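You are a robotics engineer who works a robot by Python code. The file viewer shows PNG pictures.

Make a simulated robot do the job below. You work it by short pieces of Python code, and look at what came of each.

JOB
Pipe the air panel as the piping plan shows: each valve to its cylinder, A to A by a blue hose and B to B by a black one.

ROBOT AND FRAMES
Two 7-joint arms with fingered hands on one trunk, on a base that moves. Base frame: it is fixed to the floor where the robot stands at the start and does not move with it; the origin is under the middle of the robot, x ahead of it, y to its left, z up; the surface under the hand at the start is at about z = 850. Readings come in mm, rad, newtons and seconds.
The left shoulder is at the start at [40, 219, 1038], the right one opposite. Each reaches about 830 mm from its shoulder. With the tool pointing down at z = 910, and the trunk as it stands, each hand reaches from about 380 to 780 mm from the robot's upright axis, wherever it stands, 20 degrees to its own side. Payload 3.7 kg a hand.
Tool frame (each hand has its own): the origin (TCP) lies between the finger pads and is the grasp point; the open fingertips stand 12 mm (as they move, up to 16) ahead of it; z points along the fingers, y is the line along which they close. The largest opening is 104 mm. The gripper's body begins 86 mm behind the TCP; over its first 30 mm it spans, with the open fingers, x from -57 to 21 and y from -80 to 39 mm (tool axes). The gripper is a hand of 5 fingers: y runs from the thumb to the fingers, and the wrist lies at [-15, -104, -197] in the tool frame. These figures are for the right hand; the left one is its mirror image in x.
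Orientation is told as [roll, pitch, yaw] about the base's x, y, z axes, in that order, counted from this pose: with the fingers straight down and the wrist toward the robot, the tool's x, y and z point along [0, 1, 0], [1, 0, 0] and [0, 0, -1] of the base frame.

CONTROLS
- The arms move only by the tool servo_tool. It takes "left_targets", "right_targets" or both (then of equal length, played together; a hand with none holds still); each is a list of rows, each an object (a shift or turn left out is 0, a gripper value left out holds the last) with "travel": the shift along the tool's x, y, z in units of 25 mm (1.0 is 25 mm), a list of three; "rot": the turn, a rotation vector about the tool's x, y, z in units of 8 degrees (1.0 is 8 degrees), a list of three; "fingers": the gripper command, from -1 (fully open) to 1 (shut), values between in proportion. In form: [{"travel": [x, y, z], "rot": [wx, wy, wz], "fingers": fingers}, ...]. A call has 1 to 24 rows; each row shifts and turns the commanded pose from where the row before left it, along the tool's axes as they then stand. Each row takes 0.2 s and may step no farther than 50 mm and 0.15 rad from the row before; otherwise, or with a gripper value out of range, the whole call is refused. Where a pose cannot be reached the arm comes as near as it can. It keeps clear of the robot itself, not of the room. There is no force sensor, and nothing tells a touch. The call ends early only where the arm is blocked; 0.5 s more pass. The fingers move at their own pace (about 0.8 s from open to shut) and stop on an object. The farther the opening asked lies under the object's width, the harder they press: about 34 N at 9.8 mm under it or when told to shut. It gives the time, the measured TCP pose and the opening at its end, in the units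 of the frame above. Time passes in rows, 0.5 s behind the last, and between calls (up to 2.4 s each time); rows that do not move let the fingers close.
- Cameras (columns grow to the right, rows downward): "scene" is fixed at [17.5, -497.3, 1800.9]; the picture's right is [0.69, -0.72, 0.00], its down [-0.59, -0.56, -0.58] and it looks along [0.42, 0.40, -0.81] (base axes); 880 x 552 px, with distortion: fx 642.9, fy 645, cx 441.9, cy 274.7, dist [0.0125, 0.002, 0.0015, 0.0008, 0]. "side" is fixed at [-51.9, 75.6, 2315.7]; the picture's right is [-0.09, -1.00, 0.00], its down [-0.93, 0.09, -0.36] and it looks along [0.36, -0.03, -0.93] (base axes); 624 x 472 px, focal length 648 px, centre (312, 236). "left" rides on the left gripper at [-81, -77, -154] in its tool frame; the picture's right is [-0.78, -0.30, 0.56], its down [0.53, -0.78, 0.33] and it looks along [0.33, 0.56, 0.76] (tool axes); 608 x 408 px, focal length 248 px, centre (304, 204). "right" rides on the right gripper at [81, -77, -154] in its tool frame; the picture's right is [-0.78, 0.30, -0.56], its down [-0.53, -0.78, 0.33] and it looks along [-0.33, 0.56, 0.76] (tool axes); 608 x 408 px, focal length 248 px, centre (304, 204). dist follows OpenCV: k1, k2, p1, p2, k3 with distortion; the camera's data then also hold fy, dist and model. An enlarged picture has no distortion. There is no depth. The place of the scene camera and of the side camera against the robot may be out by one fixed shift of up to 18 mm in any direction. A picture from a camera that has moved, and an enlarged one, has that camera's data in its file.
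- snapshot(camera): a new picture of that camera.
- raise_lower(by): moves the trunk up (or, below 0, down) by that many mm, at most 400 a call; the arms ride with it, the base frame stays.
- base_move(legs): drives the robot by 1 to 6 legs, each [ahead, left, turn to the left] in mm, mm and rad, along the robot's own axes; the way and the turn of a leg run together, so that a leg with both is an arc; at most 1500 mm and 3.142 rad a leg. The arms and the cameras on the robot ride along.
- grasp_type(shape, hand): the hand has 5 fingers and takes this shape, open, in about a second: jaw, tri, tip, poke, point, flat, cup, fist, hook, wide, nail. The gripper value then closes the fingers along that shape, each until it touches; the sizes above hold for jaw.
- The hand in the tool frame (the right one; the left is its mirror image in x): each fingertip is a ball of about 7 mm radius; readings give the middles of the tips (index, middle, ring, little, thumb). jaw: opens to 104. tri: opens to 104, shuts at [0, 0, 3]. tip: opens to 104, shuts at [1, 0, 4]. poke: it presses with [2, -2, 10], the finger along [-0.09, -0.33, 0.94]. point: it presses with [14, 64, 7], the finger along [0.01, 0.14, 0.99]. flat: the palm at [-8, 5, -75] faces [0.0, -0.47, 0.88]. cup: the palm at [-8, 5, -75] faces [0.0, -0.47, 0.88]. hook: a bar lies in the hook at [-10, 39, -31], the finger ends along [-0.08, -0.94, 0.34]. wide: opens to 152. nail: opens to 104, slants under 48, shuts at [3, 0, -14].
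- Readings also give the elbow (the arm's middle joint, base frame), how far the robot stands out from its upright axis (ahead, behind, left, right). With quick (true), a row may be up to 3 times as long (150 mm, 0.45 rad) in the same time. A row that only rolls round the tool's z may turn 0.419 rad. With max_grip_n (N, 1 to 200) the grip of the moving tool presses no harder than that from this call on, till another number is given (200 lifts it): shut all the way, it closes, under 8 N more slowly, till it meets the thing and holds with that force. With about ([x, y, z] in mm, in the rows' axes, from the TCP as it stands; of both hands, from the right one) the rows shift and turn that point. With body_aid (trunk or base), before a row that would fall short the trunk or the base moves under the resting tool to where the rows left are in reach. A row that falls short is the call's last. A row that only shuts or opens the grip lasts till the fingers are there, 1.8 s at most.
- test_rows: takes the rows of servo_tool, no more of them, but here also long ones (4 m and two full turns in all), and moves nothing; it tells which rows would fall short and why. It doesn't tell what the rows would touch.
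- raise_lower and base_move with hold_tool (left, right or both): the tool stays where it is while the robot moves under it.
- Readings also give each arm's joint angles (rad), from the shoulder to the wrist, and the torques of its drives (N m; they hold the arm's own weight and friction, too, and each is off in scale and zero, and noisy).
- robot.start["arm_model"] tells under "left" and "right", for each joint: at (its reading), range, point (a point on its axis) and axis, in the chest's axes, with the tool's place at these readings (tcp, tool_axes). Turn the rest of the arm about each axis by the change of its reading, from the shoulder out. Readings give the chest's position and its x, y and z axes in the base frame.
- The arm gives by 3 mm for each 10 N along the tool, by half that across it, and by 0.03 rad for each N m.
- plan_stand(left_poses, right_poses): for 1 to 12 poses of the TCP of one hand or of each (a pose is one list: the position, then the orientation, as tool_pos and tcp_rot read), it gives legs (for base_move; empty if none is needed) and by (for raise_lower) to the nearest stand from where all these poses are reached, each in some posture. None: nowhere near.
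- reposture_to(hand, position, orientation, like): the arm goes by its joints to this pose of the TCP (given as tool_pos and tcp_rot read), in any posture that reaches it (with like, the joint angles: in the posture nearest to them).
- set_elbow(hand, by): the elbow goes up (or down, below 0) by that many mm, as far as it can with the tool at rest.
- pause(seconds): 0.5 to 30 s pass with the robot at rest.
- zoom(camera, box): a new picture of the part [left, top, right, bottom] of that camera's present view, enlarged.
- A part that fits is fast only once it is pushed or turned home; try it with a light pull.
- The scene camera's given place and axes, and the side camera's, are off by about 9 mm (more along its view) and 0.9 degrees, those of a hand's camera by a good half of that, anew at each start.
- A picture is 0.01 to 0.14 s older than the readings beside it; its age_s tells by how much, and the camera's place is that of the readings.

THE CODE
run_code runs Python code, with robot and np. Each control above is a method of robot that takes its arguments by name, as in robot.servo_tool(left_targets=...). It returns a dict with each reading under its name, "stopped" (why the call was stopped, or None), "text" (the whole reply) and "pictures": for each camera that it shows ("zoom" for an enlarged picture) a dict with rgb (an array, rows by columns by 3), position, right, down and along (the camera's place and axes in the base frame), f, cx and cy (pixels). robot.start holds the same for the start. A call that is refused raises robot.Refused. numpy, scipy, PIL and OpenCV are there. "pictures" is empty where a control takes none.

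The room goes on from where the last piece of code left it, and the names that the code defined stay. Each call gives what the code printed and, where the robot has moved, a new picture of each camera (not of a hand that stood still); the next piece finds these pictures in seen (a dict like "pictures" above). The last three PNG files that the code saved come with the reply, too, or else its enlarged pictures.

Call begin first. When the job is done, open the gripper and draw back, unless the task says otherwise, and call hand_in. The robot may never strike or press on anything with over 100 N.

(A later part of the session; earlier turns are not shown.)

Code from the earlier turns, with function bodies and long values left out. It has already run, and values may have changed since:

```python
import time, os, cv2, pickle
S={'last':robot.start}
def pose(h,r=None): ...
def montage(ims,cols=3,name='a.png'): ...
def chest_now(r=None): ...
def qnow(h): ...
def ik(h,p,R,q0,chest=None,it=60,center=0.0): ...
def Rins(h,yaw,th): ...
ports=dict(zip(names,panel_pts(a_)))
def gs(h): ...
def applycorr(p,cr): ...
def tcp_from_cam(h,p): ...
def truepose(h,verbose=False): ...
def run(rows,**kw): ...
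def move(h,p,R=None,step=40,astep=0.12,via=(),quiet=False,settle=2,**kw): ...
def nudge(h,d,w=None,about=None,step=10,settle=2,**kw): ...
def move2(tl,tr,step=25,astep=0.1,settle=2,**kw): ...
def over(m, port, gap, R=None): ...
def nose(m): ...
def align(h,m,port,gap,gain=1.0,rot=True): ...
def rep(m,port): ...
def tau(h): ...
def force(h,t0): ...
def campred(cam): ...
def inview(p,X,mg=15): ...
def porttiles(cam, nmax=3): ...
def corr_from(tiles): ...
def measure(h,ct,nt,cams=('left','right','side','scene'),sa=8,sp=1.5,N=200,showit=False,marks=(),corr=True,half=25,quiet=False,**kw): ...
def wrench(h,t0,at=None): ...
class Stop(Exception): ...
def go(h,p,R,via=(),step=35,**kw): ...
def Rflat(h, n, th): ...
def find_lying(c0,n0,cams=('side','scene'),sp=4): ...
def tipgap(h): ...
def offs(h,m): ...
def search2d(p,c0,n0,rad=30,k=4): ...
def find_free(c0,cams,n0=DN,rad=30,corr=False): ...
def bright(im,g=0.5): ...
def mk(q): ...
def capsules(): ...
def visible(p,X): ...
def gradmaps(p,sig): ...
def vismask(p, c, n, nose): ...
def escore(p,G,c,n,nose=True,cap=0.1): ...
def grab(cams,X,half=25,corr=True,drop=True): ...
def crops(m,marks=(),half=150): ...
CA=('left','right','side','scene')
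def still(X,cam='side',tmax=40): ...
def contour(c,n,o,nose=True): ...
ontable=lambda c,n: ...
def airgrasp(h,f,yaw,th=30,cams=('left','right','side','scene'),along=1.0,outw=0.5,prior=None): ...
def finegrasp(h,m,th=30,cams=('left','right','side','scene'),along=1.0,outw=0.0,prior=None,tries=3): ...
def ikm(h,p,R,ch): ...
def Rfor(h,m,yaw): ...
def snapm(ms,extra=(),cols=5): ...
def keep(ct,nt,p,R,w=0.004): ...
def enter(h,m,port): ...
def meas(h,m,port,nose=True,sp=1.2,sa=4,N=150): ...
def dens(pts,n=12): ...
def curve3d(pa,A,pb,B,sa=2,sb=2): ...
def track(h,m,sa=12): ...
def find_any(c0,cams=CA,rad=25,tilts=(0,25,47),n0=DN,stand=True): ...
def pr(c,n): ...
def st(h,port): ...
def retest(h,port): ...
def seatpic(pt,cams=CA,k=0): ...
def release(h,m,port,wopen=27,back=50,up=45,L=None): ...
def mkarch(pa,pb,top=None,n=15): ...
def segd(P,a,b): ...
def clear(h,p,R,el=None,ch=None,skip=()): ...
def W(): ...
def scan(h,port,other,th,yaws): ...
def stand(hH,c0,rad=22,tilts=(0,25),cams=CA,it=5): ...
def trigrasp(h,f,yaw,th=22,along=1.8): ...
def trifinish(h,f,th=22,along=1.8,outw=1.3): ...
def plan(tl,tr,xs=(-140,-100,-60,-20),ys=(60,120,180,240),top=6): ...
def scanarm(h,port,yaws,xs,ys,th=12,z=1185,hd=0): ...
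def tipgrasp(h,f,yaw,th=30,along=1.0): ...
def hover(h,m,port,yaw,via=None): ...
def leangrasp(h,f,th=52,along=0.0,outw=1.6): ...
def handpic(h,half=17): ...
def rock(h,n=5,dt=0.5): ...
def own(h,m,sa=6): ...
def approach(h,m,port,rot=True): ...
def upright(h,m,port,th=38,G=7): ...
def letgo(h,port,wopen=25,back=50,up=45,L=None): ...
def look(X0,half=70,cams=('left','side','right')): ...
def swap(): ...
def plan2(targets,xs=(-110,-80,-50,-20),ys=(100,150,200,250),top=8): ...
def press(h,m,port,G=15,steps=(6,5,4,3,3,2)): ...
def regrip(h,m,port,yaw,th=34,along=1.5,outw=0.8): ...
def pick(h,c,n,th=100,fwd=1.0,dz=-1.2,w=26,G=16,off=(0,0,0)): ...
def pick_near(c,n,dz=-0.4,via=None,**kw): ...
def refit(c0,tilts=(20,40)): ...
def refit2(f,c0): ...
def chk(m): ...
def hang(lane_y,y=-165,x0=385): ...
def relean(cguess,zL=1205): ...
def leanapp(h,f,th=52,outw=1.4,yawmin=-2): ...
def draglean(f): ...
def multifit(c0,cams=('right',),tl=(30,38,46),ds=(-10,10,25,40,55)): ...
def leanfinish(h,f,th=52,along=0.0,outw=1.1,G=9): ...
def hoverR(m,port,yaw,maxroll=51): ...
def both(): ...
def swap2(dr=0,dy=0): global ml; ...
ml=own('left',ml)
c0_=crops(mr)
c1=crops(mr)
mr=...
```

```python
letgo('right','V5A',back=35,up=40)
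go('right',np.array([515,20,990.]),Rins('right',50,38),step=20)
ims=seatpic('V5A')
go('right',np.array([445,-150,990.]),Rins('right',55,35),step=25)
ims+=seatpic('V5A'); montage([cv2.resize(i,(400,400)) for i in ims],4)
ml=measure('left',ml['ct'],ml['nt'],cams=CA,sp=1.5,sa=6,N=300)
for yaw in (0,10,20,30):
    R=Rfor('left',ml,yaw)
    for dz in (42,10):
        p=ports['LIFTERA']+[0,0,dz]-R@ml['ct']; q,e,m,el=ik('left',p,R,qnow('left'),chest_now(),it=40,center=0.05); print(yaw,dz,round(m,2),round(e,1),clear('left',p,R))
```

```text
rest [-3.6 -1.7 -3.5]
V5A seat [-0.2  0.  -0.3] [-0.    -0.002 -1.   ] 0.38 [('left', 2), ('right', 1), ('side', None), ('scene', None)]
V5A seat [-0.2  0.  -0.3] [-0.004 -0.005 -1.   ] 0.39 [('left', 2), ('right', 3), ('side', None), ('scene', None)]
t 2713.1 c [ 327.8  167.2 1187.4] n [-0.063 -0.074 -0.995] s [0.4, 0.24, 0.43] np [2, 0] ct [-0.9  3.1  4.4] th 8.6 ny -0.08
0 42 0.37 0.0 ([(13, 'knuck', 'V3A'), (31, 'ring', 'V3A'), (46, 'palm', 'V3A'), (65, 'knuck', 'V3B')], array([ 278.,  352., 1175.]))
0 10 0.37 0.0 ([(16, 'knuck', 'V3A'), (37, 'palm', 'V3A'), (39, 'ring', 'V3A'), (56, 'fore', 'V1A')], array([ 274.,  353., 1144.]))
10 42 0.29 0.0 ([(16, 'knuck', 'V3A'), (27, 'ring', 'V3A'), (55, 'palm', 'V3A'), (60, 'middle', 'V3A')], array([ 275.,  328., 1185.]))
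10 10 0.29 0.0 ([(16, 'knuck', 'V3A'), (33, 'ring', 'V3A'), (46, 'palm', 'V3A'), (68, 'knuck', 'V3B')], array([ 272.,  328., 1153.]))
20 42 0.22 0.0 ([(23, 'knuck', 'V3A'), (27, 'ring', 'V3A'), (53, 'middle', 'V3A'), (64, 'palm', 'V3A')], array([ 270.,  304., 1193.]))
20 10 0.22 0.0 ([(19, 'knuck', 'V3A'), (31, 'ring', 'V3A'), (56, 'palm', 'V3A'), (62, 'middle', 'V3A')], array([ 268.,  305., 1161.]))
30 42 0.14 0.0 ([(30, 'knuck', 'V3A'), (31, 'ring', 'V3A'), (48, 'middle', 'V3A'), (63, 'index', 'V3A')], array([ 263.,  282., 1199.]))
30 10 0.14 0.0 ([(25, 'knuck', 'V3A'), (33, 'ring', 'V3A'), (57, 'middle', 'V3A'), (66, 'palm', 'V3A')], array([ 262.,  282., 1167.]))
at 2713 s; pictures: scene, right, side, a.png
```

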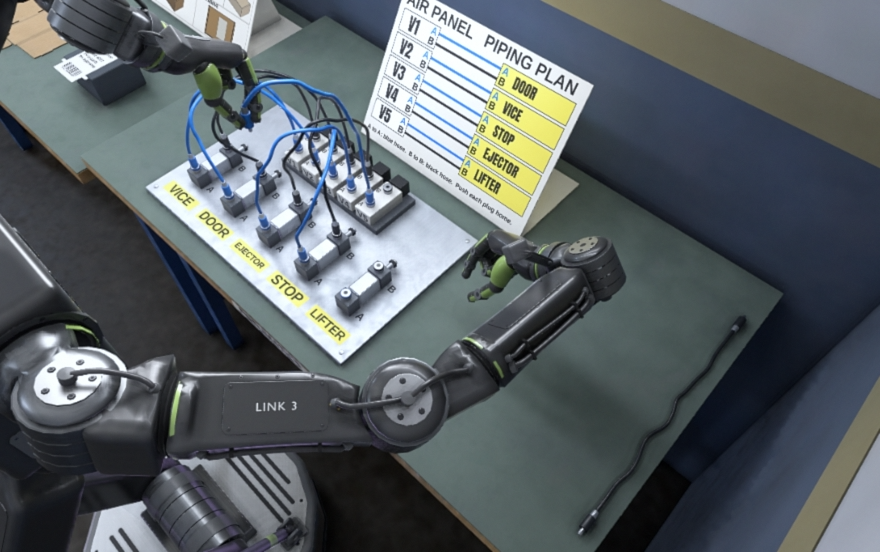

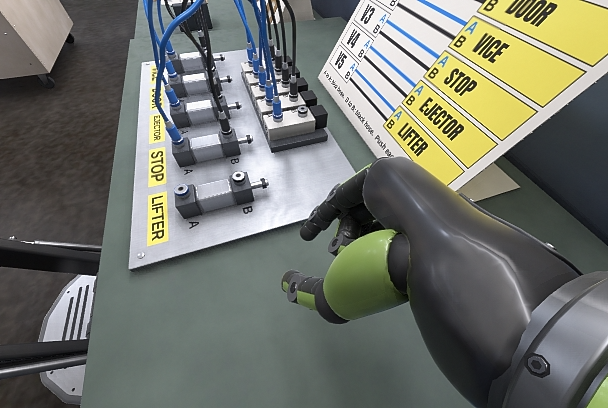

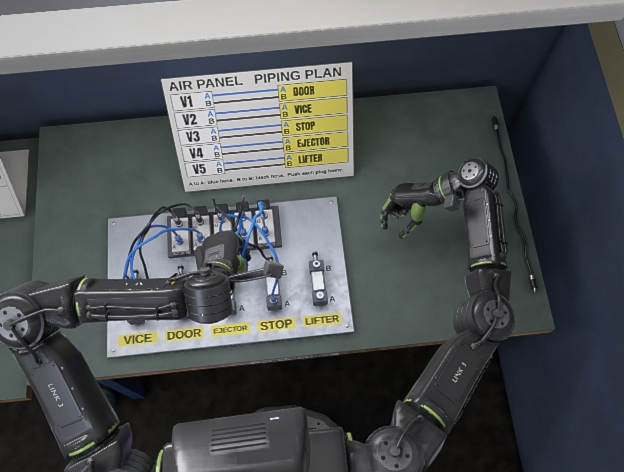

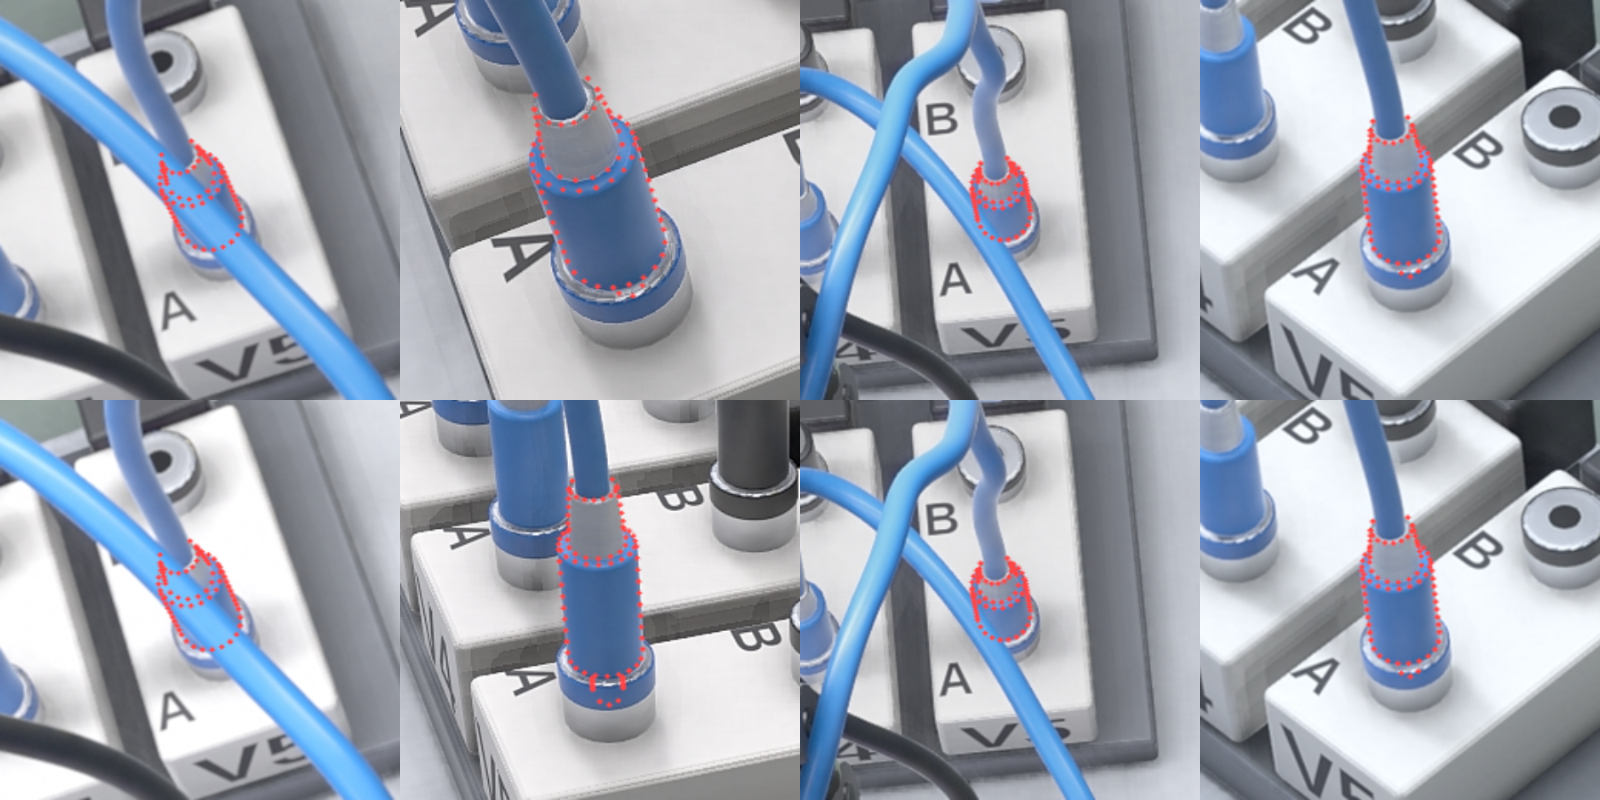

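```python
R=Rfor('left',ml,12)
for p in ([305,70,1150],[318,18,1040],[328,15,985]): print(p,clear('left',np.array(p,float),R)[0][:2])
go('left',np.array([318,18,1040.]),R,via=[(np.array([305,70,1150.]),R)],step=14)
ml=own('left',ml)
ml=hover('left',ml,'LIFTERA',12,via=[-6,-6,80]); snapm([ml])
```

```text
[305, 70, 1150] [(105, 'middle', 'V3A'), (111, 'index', 'V3A')]
[318, 18, 1040] [(57, 'ring', 'V3A'), (71, 'middle', 'V3A')]
[328, 15, 985] [(34, 'ring', 'V3A'), (36, 'knuck', 'V3A')]
left t 2717.5 ct [-1.2  3.1  4.3] th 9 ny -0.11 [0.43] w 2.6 thumb [1.5, -8.1, 3.3]
t 2717.5 c [ 320.6   15.5 1034.8] n [ 0.003  0.011 -1.   ] s [0.41, 0.31, 0.36] np [3, 3] ct [-0.7  3.9  5.3] th 9.3 ny -0.06
clear [(16, 'knuck', 'V3A'), (32, 'ring', 'V3A'), (48, 'palm', 'V3A'), (66, 'middle', 'V3A')]
t 2726.4 c [335.4  22.4 945. ] n [ 0.02   0.006 -1.   ] s [0.43, 0.36, 0.4] np [1, 3] ct [-0.7  4.4  5.4] th 9.4 ny -0.05
w 2.7 25.3
at 2727 s; pictures: scene, left, side, a.png
```

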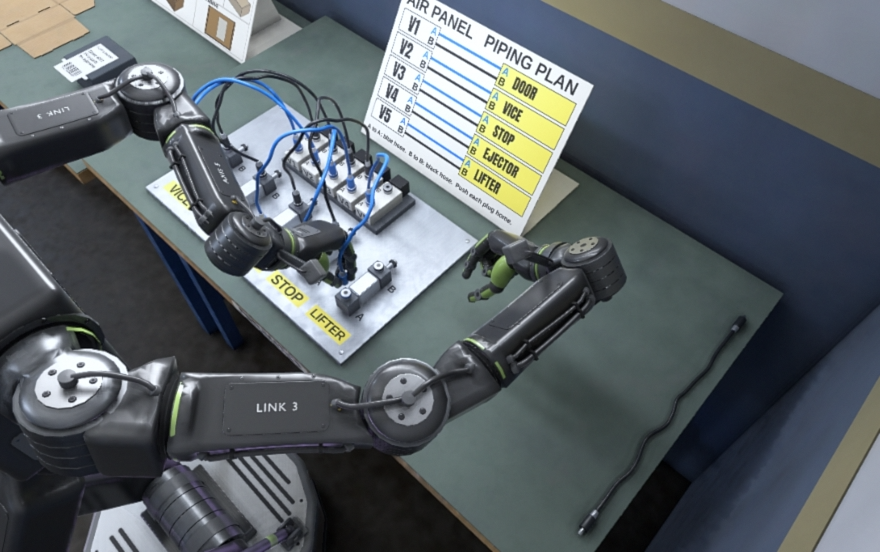

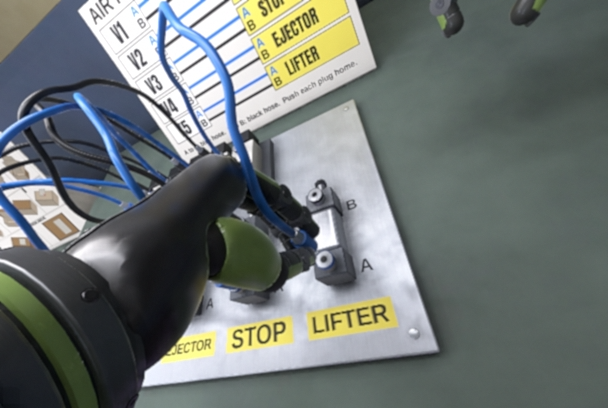

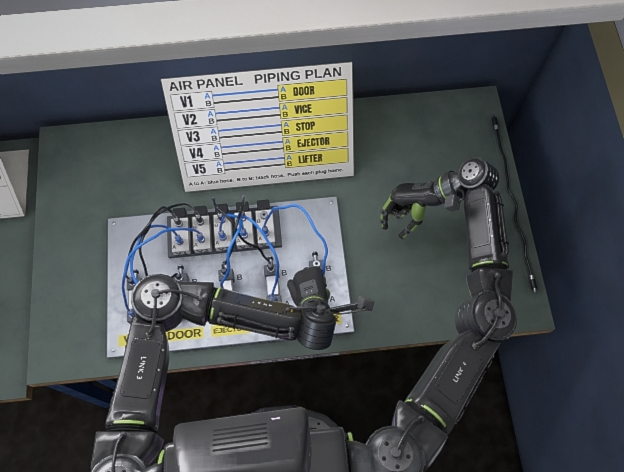

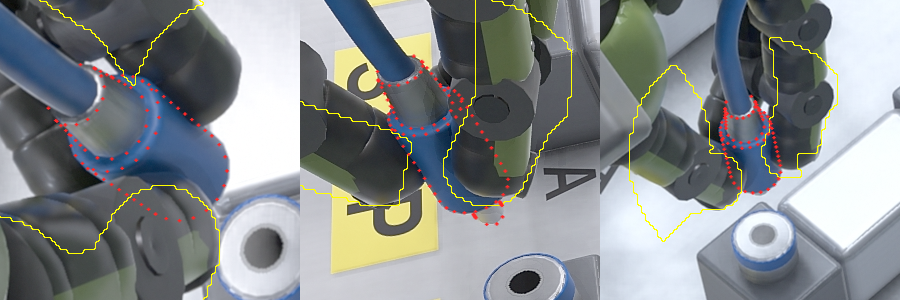

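```python
import inspect
print(ml)
print(pose('left'), pose('right'))
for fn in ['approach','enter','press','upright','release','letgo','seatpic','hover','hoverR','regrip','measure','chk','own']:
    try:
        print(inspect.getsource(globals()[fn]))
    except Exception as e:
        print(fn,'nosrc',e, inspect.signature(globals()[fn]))
```

```text
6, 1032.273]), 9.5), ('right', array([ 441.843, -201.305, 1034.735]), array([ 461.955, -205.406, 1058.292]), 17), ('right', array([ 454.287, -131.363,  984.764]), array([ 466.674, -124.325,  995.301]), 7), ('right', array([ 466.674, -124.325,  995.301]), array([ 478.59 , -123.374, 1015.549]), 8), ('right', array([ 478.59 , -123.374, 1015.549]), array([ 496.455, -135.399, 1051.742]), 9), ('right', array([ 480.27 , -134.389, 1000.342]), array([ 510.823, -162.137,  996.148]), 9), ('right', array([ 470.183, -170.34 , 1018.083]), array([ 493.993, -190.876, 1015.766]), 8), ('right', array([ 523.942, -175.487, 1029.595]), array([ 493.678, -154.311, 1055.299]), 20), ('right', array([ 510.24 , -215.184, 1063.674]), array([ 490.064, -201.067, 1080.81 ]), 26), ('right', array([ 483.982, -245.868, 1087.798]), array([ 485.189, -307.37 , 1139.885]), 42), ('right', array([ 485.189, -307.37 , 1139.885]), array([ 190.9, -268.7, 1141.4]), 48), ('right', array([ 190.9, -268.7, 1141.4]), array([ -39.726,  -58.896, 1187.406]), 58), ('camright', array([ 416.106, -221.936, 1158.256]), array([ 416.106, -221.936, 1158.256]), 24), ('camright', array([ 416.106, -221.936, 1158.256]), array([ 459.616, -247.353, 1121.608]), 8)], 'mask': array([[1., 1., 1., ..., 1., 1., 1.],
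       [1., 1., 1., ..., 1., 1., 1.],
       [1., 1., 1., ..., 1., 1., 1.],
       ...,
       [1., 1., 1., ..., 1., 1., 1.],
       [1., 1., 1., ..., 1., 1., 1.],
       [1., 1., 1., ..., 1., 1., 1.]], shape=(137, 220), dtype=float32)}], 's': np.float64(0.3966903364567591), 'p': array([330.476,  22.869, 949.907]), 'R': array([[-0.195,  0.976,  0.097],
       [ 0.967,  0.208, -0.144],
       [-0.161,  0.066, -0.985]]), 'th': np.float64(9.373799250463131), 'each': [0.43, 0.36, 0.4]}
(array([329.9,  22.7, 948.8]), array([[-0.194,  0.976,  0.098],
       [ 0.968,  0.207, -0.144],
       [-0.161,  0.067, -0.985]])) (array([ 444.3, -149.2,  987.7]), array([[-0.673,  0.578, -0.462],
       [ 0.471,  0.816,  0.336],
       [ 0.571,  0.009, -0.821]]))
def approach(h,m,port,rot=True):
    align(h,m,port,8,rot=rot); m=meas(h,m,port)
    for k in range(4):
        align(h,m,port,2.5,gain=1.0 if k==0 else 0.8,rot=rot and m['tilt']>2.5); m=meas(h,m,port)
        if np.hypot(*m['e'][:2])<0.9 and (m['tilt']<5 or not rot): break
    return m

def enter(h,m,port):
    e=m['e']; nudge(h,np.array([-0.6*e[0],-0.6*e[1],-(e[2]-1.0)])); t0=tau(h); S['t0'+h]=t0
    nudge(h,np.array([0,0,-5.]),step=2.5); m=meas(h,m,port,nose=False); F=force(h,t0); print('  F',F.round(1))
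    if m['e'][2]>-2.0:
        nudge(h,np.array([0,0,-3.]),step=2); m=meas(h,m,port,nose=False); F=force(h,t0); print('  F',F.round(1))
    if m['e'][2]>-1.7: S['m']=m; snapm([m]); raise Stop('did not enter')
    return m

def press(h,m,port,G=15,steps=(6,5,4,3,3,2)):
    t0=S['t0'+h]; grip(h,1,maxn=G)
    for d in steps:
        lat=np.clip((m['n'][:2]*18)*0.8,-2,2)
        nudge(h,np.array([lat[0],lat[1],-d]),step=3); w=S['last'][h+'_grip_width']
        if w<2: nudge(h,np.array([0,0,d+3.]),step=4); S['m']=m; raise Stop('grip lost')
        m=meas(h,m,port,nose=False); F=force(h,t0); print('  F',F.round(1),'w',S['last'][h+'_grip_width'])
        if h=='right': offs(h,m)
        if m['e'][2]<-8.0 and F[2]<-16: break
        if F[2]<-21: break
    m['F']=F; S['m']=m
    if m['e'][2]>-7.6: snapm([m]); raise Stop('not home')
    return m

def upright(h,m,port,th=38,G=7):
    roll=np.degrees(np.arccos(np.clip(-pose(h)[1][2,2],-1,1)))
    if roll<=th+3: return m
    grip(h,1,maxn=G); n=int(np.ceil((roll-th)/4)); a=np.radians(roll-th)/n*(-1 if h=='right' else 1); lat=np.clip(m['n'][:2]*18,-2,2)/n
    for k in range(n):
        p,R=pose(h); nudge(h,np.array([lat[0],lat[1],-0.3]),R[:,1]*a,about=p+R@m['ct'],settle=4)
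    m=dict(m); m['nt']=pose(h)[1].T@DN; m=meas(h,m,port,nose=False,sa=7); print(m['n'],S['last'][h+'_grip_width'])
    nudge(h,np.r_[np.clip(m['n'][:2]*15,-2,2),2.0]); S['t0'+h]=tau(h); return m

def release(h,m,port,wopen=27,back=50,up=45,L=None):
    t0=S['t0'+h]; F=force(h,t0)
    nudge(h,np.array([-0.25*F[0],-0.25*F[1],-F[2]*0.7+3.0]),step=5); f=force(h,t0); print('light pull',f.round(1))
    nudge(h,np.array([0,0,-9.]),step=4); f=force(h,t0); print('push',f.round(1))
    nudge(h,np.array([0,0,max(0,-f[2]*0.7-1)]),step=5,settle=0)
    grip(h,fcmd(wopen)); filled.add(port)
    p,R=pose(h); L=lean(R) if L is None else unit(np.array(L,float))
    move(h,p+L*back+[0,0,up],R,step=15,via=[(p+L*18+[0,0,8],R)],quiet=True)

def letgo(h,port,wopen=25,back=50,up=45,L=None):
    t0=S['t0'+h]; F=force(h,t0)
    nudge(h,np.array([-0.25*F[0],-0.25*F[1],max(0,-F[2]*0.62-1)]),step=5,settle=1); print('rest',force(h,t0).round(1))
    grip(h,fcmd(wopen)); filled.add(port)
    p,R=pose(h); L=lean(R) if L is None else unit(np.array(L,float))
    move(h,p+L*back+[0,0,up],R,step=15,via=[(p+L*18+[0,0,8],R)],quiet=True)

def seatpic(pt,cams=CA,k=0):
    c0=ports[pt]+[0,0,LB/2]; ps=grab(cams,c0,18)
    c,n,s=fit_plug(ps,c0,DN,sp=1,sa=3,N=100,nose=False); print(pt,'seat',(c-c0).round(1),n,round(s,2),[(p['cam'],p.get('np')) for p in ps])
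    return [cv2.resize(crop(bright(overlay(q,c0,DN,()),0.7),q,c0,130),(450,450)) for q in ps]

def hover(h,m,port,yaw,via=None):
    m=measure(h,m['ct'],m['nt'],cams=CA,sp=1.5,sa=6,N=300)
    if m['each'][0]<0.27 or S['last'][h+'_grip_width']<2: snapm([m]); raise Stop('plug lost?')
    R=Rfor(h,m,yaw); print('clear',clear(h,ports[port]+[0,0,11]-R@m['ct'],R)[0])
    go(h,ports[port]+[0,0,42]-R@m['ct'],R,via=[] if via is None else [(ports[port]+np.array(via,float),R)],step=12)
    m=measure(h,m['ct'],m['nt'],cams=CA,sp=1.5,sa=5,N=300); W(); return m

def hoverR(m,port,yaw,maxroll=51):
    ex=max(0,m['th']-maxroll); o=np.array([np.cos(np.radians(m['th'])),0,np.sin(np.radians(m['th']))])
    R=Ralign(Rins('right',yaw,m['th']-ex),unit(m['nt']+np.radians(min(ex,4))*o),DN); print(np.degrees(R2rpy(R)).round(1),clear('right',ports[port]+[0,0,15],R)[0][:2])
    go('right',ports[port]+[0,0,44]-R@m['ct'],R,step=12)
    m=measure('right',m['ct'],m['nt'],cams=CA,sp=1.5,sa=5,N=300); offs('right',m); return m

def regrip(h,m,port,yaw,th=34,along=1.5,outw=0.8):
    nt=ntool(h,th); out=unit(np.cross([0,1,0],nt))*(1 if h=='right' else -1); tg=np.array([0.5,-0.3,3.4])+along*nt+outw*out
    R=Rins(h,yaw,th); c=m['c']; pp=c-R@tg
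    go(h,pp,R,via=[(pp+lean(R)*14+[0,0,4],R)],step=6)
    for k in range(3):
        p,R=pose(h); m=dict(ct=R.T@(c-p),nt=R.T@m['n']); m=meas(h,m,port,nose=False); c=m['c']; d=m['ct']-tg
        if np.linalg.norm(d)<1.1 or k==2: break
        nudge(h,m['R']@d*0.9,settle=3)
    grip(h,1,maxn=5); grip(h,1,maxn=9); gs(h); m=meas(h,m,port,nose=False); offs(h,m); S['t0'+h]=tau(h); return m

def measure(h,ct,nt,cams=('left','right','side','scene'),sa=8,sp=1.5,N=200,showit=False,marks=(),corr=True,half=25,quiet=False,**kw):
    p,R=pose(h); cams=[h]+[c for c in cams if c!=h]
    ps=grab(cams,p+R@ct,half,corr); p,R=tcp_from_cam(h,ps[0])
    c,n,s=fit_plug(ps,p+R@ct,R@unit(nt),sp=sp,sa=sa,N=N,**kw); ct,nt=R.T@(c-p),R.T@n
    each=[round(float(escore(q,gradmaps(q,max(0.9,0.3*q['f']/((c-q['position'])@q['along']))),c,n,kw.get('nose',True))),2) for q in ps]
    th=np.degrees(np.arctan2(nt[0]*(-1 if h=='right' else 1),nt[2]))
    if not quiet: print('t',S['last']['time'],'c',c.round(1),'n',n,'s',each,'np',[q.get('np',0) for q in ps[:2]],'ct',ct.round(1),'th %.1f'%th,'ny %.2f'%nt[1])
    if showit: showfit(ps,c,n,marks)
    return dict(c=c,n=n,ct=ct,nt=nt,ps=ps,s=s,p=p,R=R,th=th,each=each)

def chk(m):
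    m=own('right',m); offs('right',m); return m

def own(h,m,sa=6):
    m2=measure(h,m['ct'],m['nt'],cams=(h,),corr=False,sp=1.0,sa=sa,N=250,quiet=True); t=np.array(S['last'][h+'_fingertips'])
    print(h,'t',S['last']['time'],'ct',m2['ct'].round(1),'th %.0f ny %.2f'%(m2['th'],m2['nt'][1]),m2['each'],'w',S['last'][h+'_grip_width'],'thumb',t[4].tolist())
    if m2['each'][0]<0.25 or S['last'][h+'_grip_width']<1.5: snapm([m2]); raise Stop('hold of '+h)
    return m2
at 2727 s; pictures: none, as the robot has not moved
```

```python
ml=approach('left',ml,'LIFTERA'); W(); snapm([ml])
```

```text
 nose [-0.4 -0.2  6.4] tilt 0.1 th 9 ct [-1.1  3.9  4.7] s [0.39, 0.31, 0.37] hz 30.7
 nose [0.1 0.1 3.2] tilt 0.1 th 9 ct [-1.2  4.   4.6] s [0.42, 0.3, 0.35] hz 27.4
w 2.7 25.3
at 2729 s; pictures: scene, left, side, a.png
```

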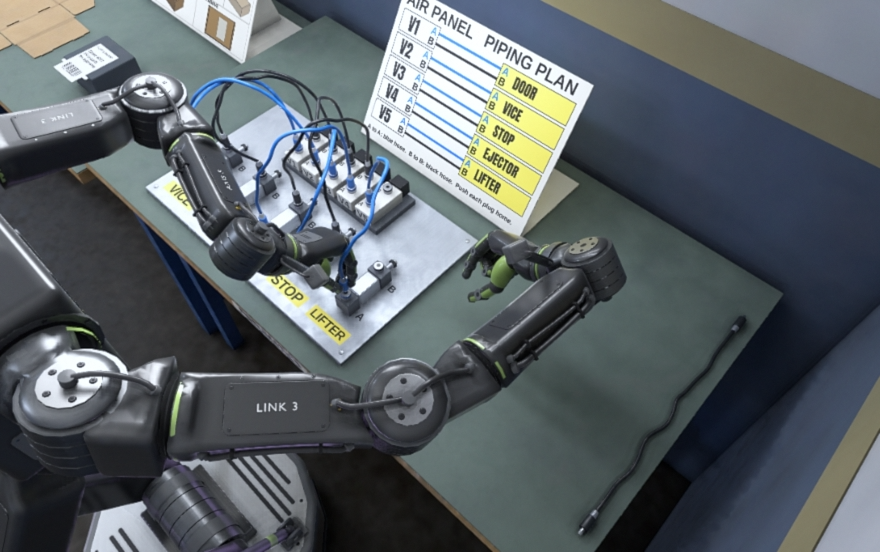

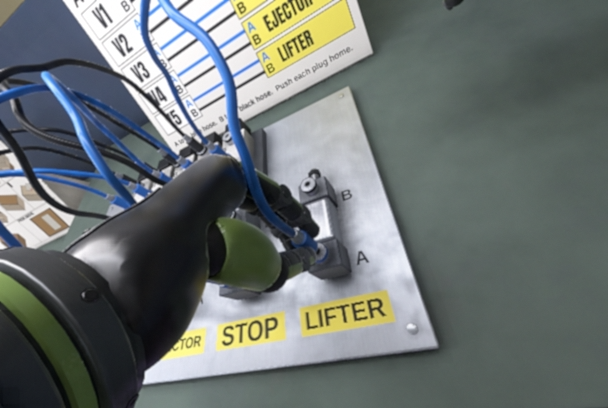

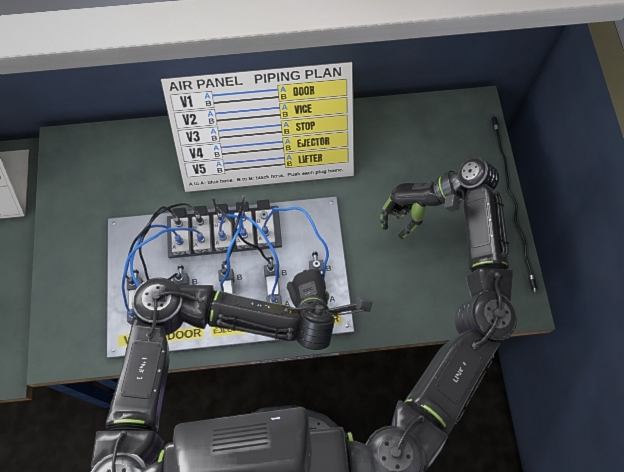

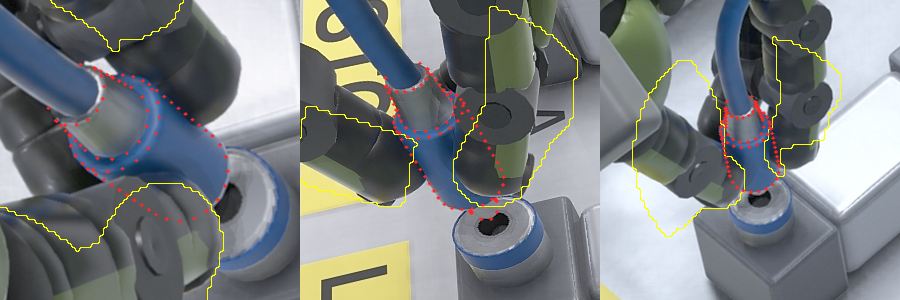

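```python
ml=enter('left',ml,'LIFTERA'); W()
ml=press('left',ml,'LIFTERA',G=15); snapm([ml])
```

```text
nose [-0.3  0.3 -1.9] tilt 0.3 th 9 ct [-1.   4.1  4.5] s [0.4, 0.38, 0.35] hz 22.2
  F [-0.2 -0.1 -1.9]
 nose [ 0.2  0.4 -3.7] tilt 1.2 th 10 ct [-1.   4.2  4.5] s [0.38, 0.37, 0.34] hz 20.3
  F [ 0.9 -0.7 -4.8]
w 2.6 25.3
Traceback (most recent call last):
  File "code312", line 2, in <module>
    ml=press('left',ml,'LIFTERA',G=15); snapm([ml])
  File "code212", line 6, in press
    if w<2: nudge(h,np.array([0,0,d+3.]),step=4); S['m']=m; raise Stop('grip lost')
                                                            ^^^^^^^^^^^^^^^^^^^^^^^
Stop: grip lost
at 2734 s; pictures: scene, left, side, 6004_zoom.png, 6005_zoom.png, 6006_zoom.png
```

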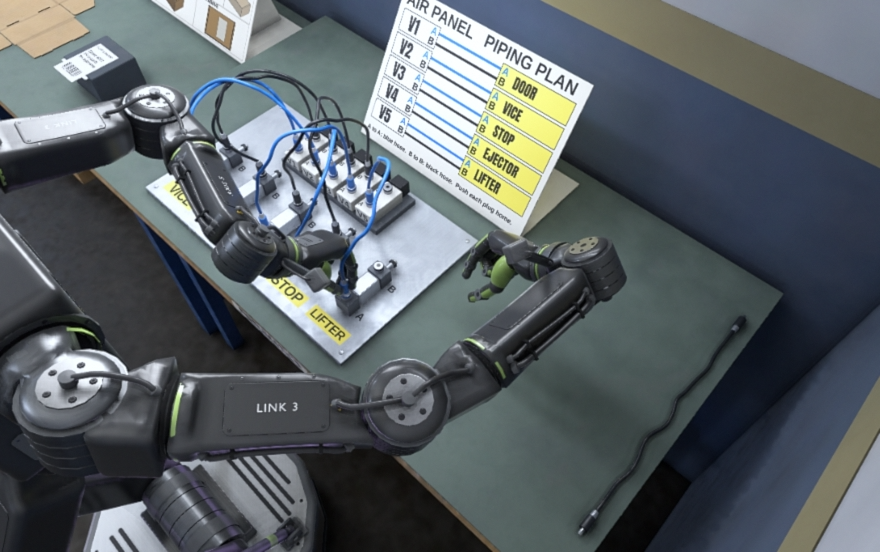

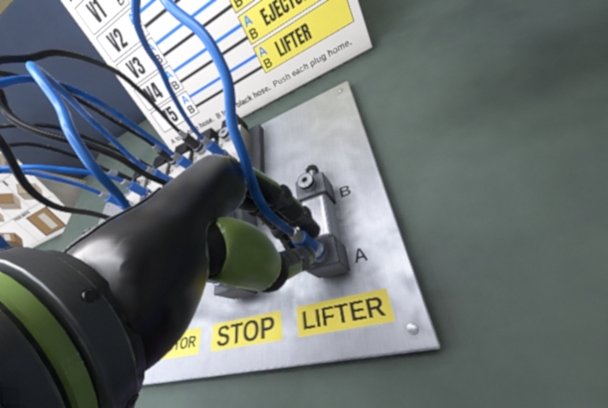

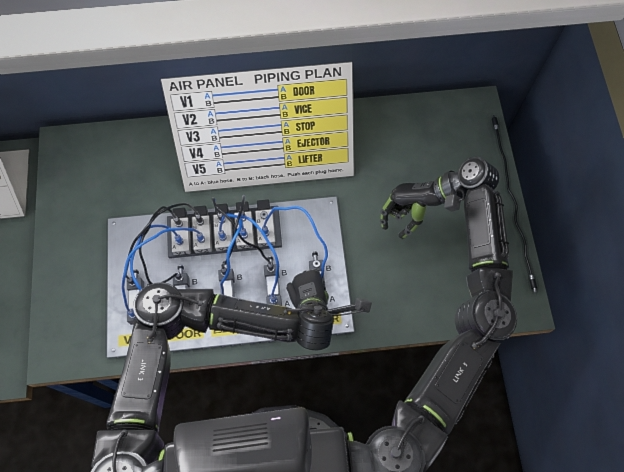

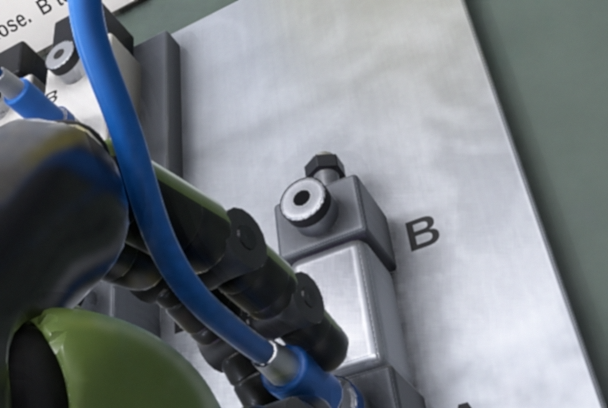

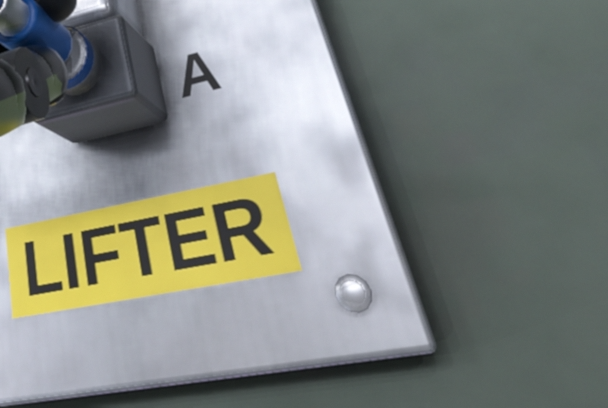

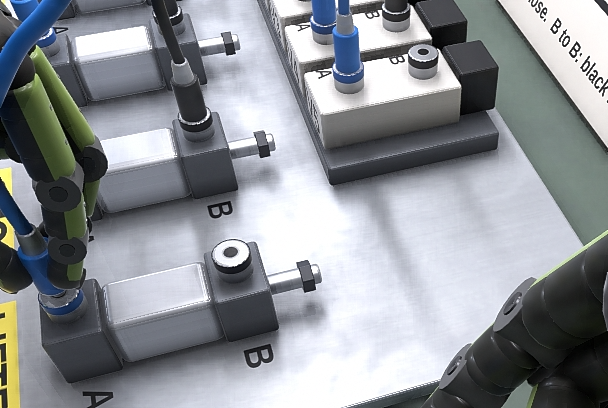

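```python
W(); print(S['last']['left_fingertips']); ml=meas('left',ml,'LIFTERA',nose=False); print(force('left',S['t0left'])); snapm([ml])
```

```text
w 1.5 25.3
[[-11.4, 10.5, 5.4], [9.3, 6.5, 2.2], [24.9, -4.2, -64.8], [36.9, -4.7, -69.7], [1.1, -7.2, 2.3]]
 nose [-0.2  0.4 -5.6] tilt 3.7 th 8 ct [-1.1  4.4  5.1] s [0.38, 0.33, 0.35] hz 19.0
[ 1.131 -0.522  2.794]
at 2734 s; pictures: a.png
```

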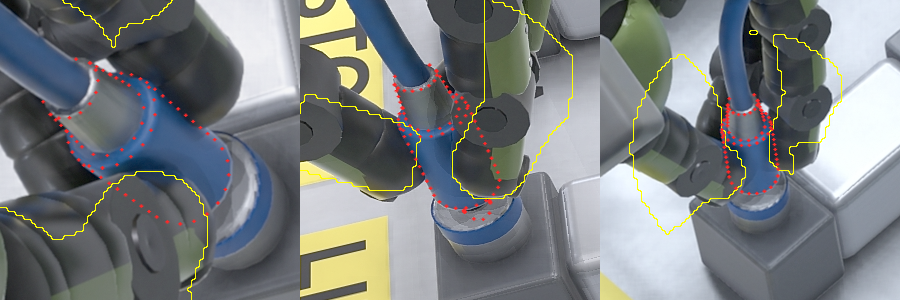

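```python
def press2(h,m,port,steps=(6,4,3,3,2),wmin=0.6):
    t0=S['t0'+h]
    for d in steps:
        lat=np.clip((m['n'][:2]*18)*0.8,-2,2)
        nudge(h,np.array([lat[0],lat[1],-d]),step=3); w=S['last'][h+'_grip_width']
        m=meas(h,m,port,nose=False); F=force(h,t0); print('  F',F.round(1),'w',S['last'][h+'_grip_width'],S['last'][h+'_fingertips'][:2])
        if w<wmin: S['m']=m; snapm([m]); raise Stop('grip narrow')
        if m['e'][2]<-8.0 and F[2]<-16: break
        if F[2]<-21: break
    m['F']=F; S['m']=m
    return m
ml=press2('left',ml,'LIFTERA'); snapm([ml])
```

```text
nose [-0.1  0.5 -5.6] tilt 2.9 th 8 ct [-1.2  4.5  4.3] s [0.38, 0.33, 0.36] hz 18.1
  F [-0.6 -0.6 -3.5] w 1.8 [[-11.4, 10.5, 5.4], [9.3, 6.5, 2.2]]
 nose [-0.2  0.3 -5.6] tilt 2.1 th 8 ct [-1.4  4.8  3.6] s [0.39, 0.35, 0.39] hz 17.4
  F [-0.5 -2.1 -9.2] w 2.4 [[-11.4, 10.5, 5.4], [9.3, 6.5, 2.2]]
 nose [-0.6  0.1 -9.5] tilt 1.7 th 9 ct [-1.7  4.4  3.5] s [0.4, 0.36, 0.38] hz 13.5
  F [-0.4 -3.1 -7.7] w 1.9 [[-11.4, 10.5, 5.4], [8.8, 5.3, 2.5]]
 nose [-0.1 -0.1 -9.5] tilt 0.5 th 9 ct [-2.2  4.2  2.4] s [0.4, 0.36, 0.36] hz 12.3
  F [  2.1  -4.2 -13.2] w 1.9 [[-11.4, 10.5, 5.4], [8.8, 5.3, 2.5]]
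 nose [ 0.1 -0.3 -9.6] tilt 0.8 th 9 ct [-2.3  4.7  2.2] s [0.41, 0.38, 0.37] hz 11.9
  F [  2.3  -4.4 -14.2] w 2.6 [[-10.3, 9.5, 5.8], [9.2, 3.9, 0.8]]
at 2739 s; pictures: scene, left, side, a.png
```

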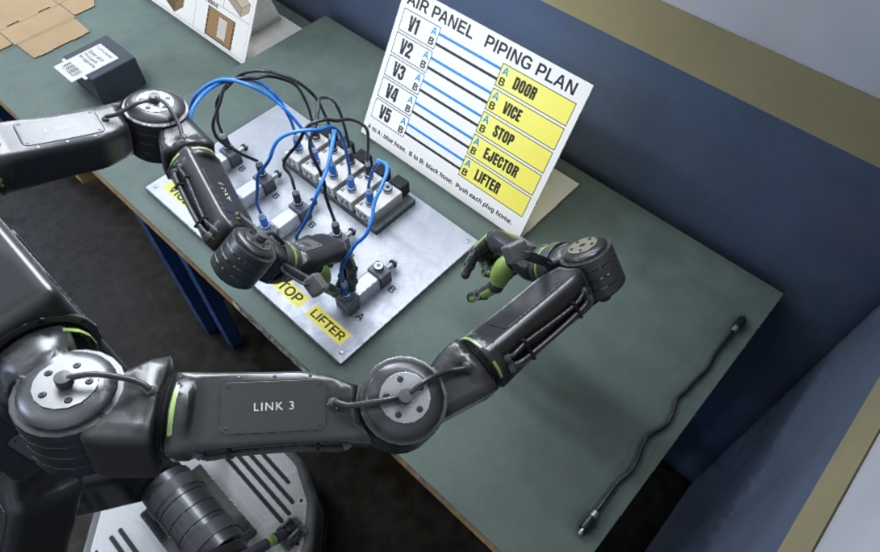

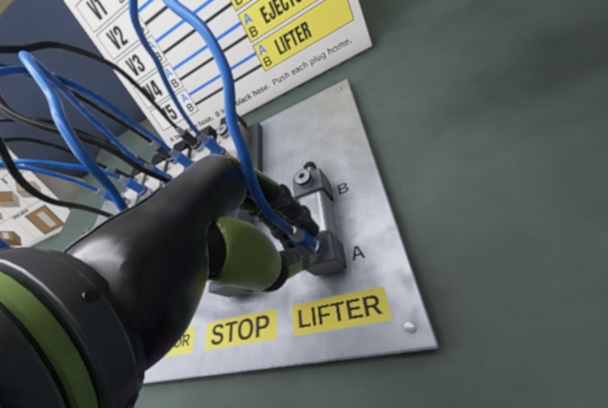

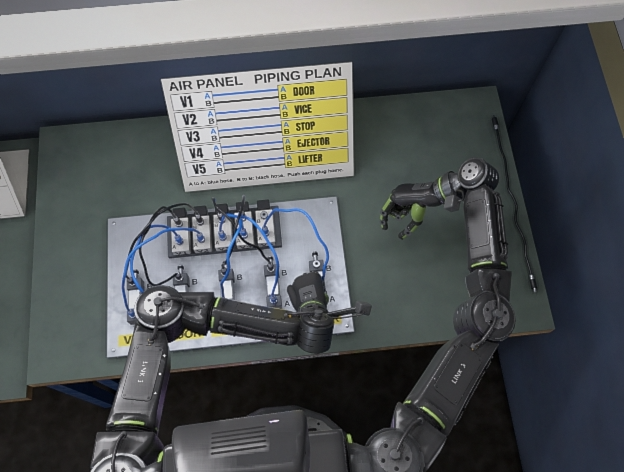

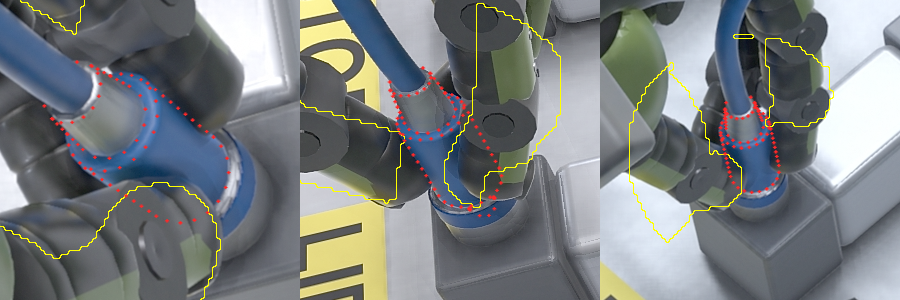

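```python
release('left',ml,'LIFTERA',wopen=27,back=26,up=50,L=(-0.25,1,0))
p,R=pose('left'); print(p)
ims=seatpic('LIFTERA'); montage(ims,4)
```

```text
light pull [ 0.3 -2.6  2.4]
push [  2.   -4.1 -10.1]
[320.6  47.4 965.5]
LIFTERA seat [-0.1 -0.2 -0.4] [-0.003  0.004 -1.   ] 0.44 [('left', 2), ('right', 2), ('side', None), ('scene', None)]
at 2745 s; pictures: scene, left, side, a.png
```

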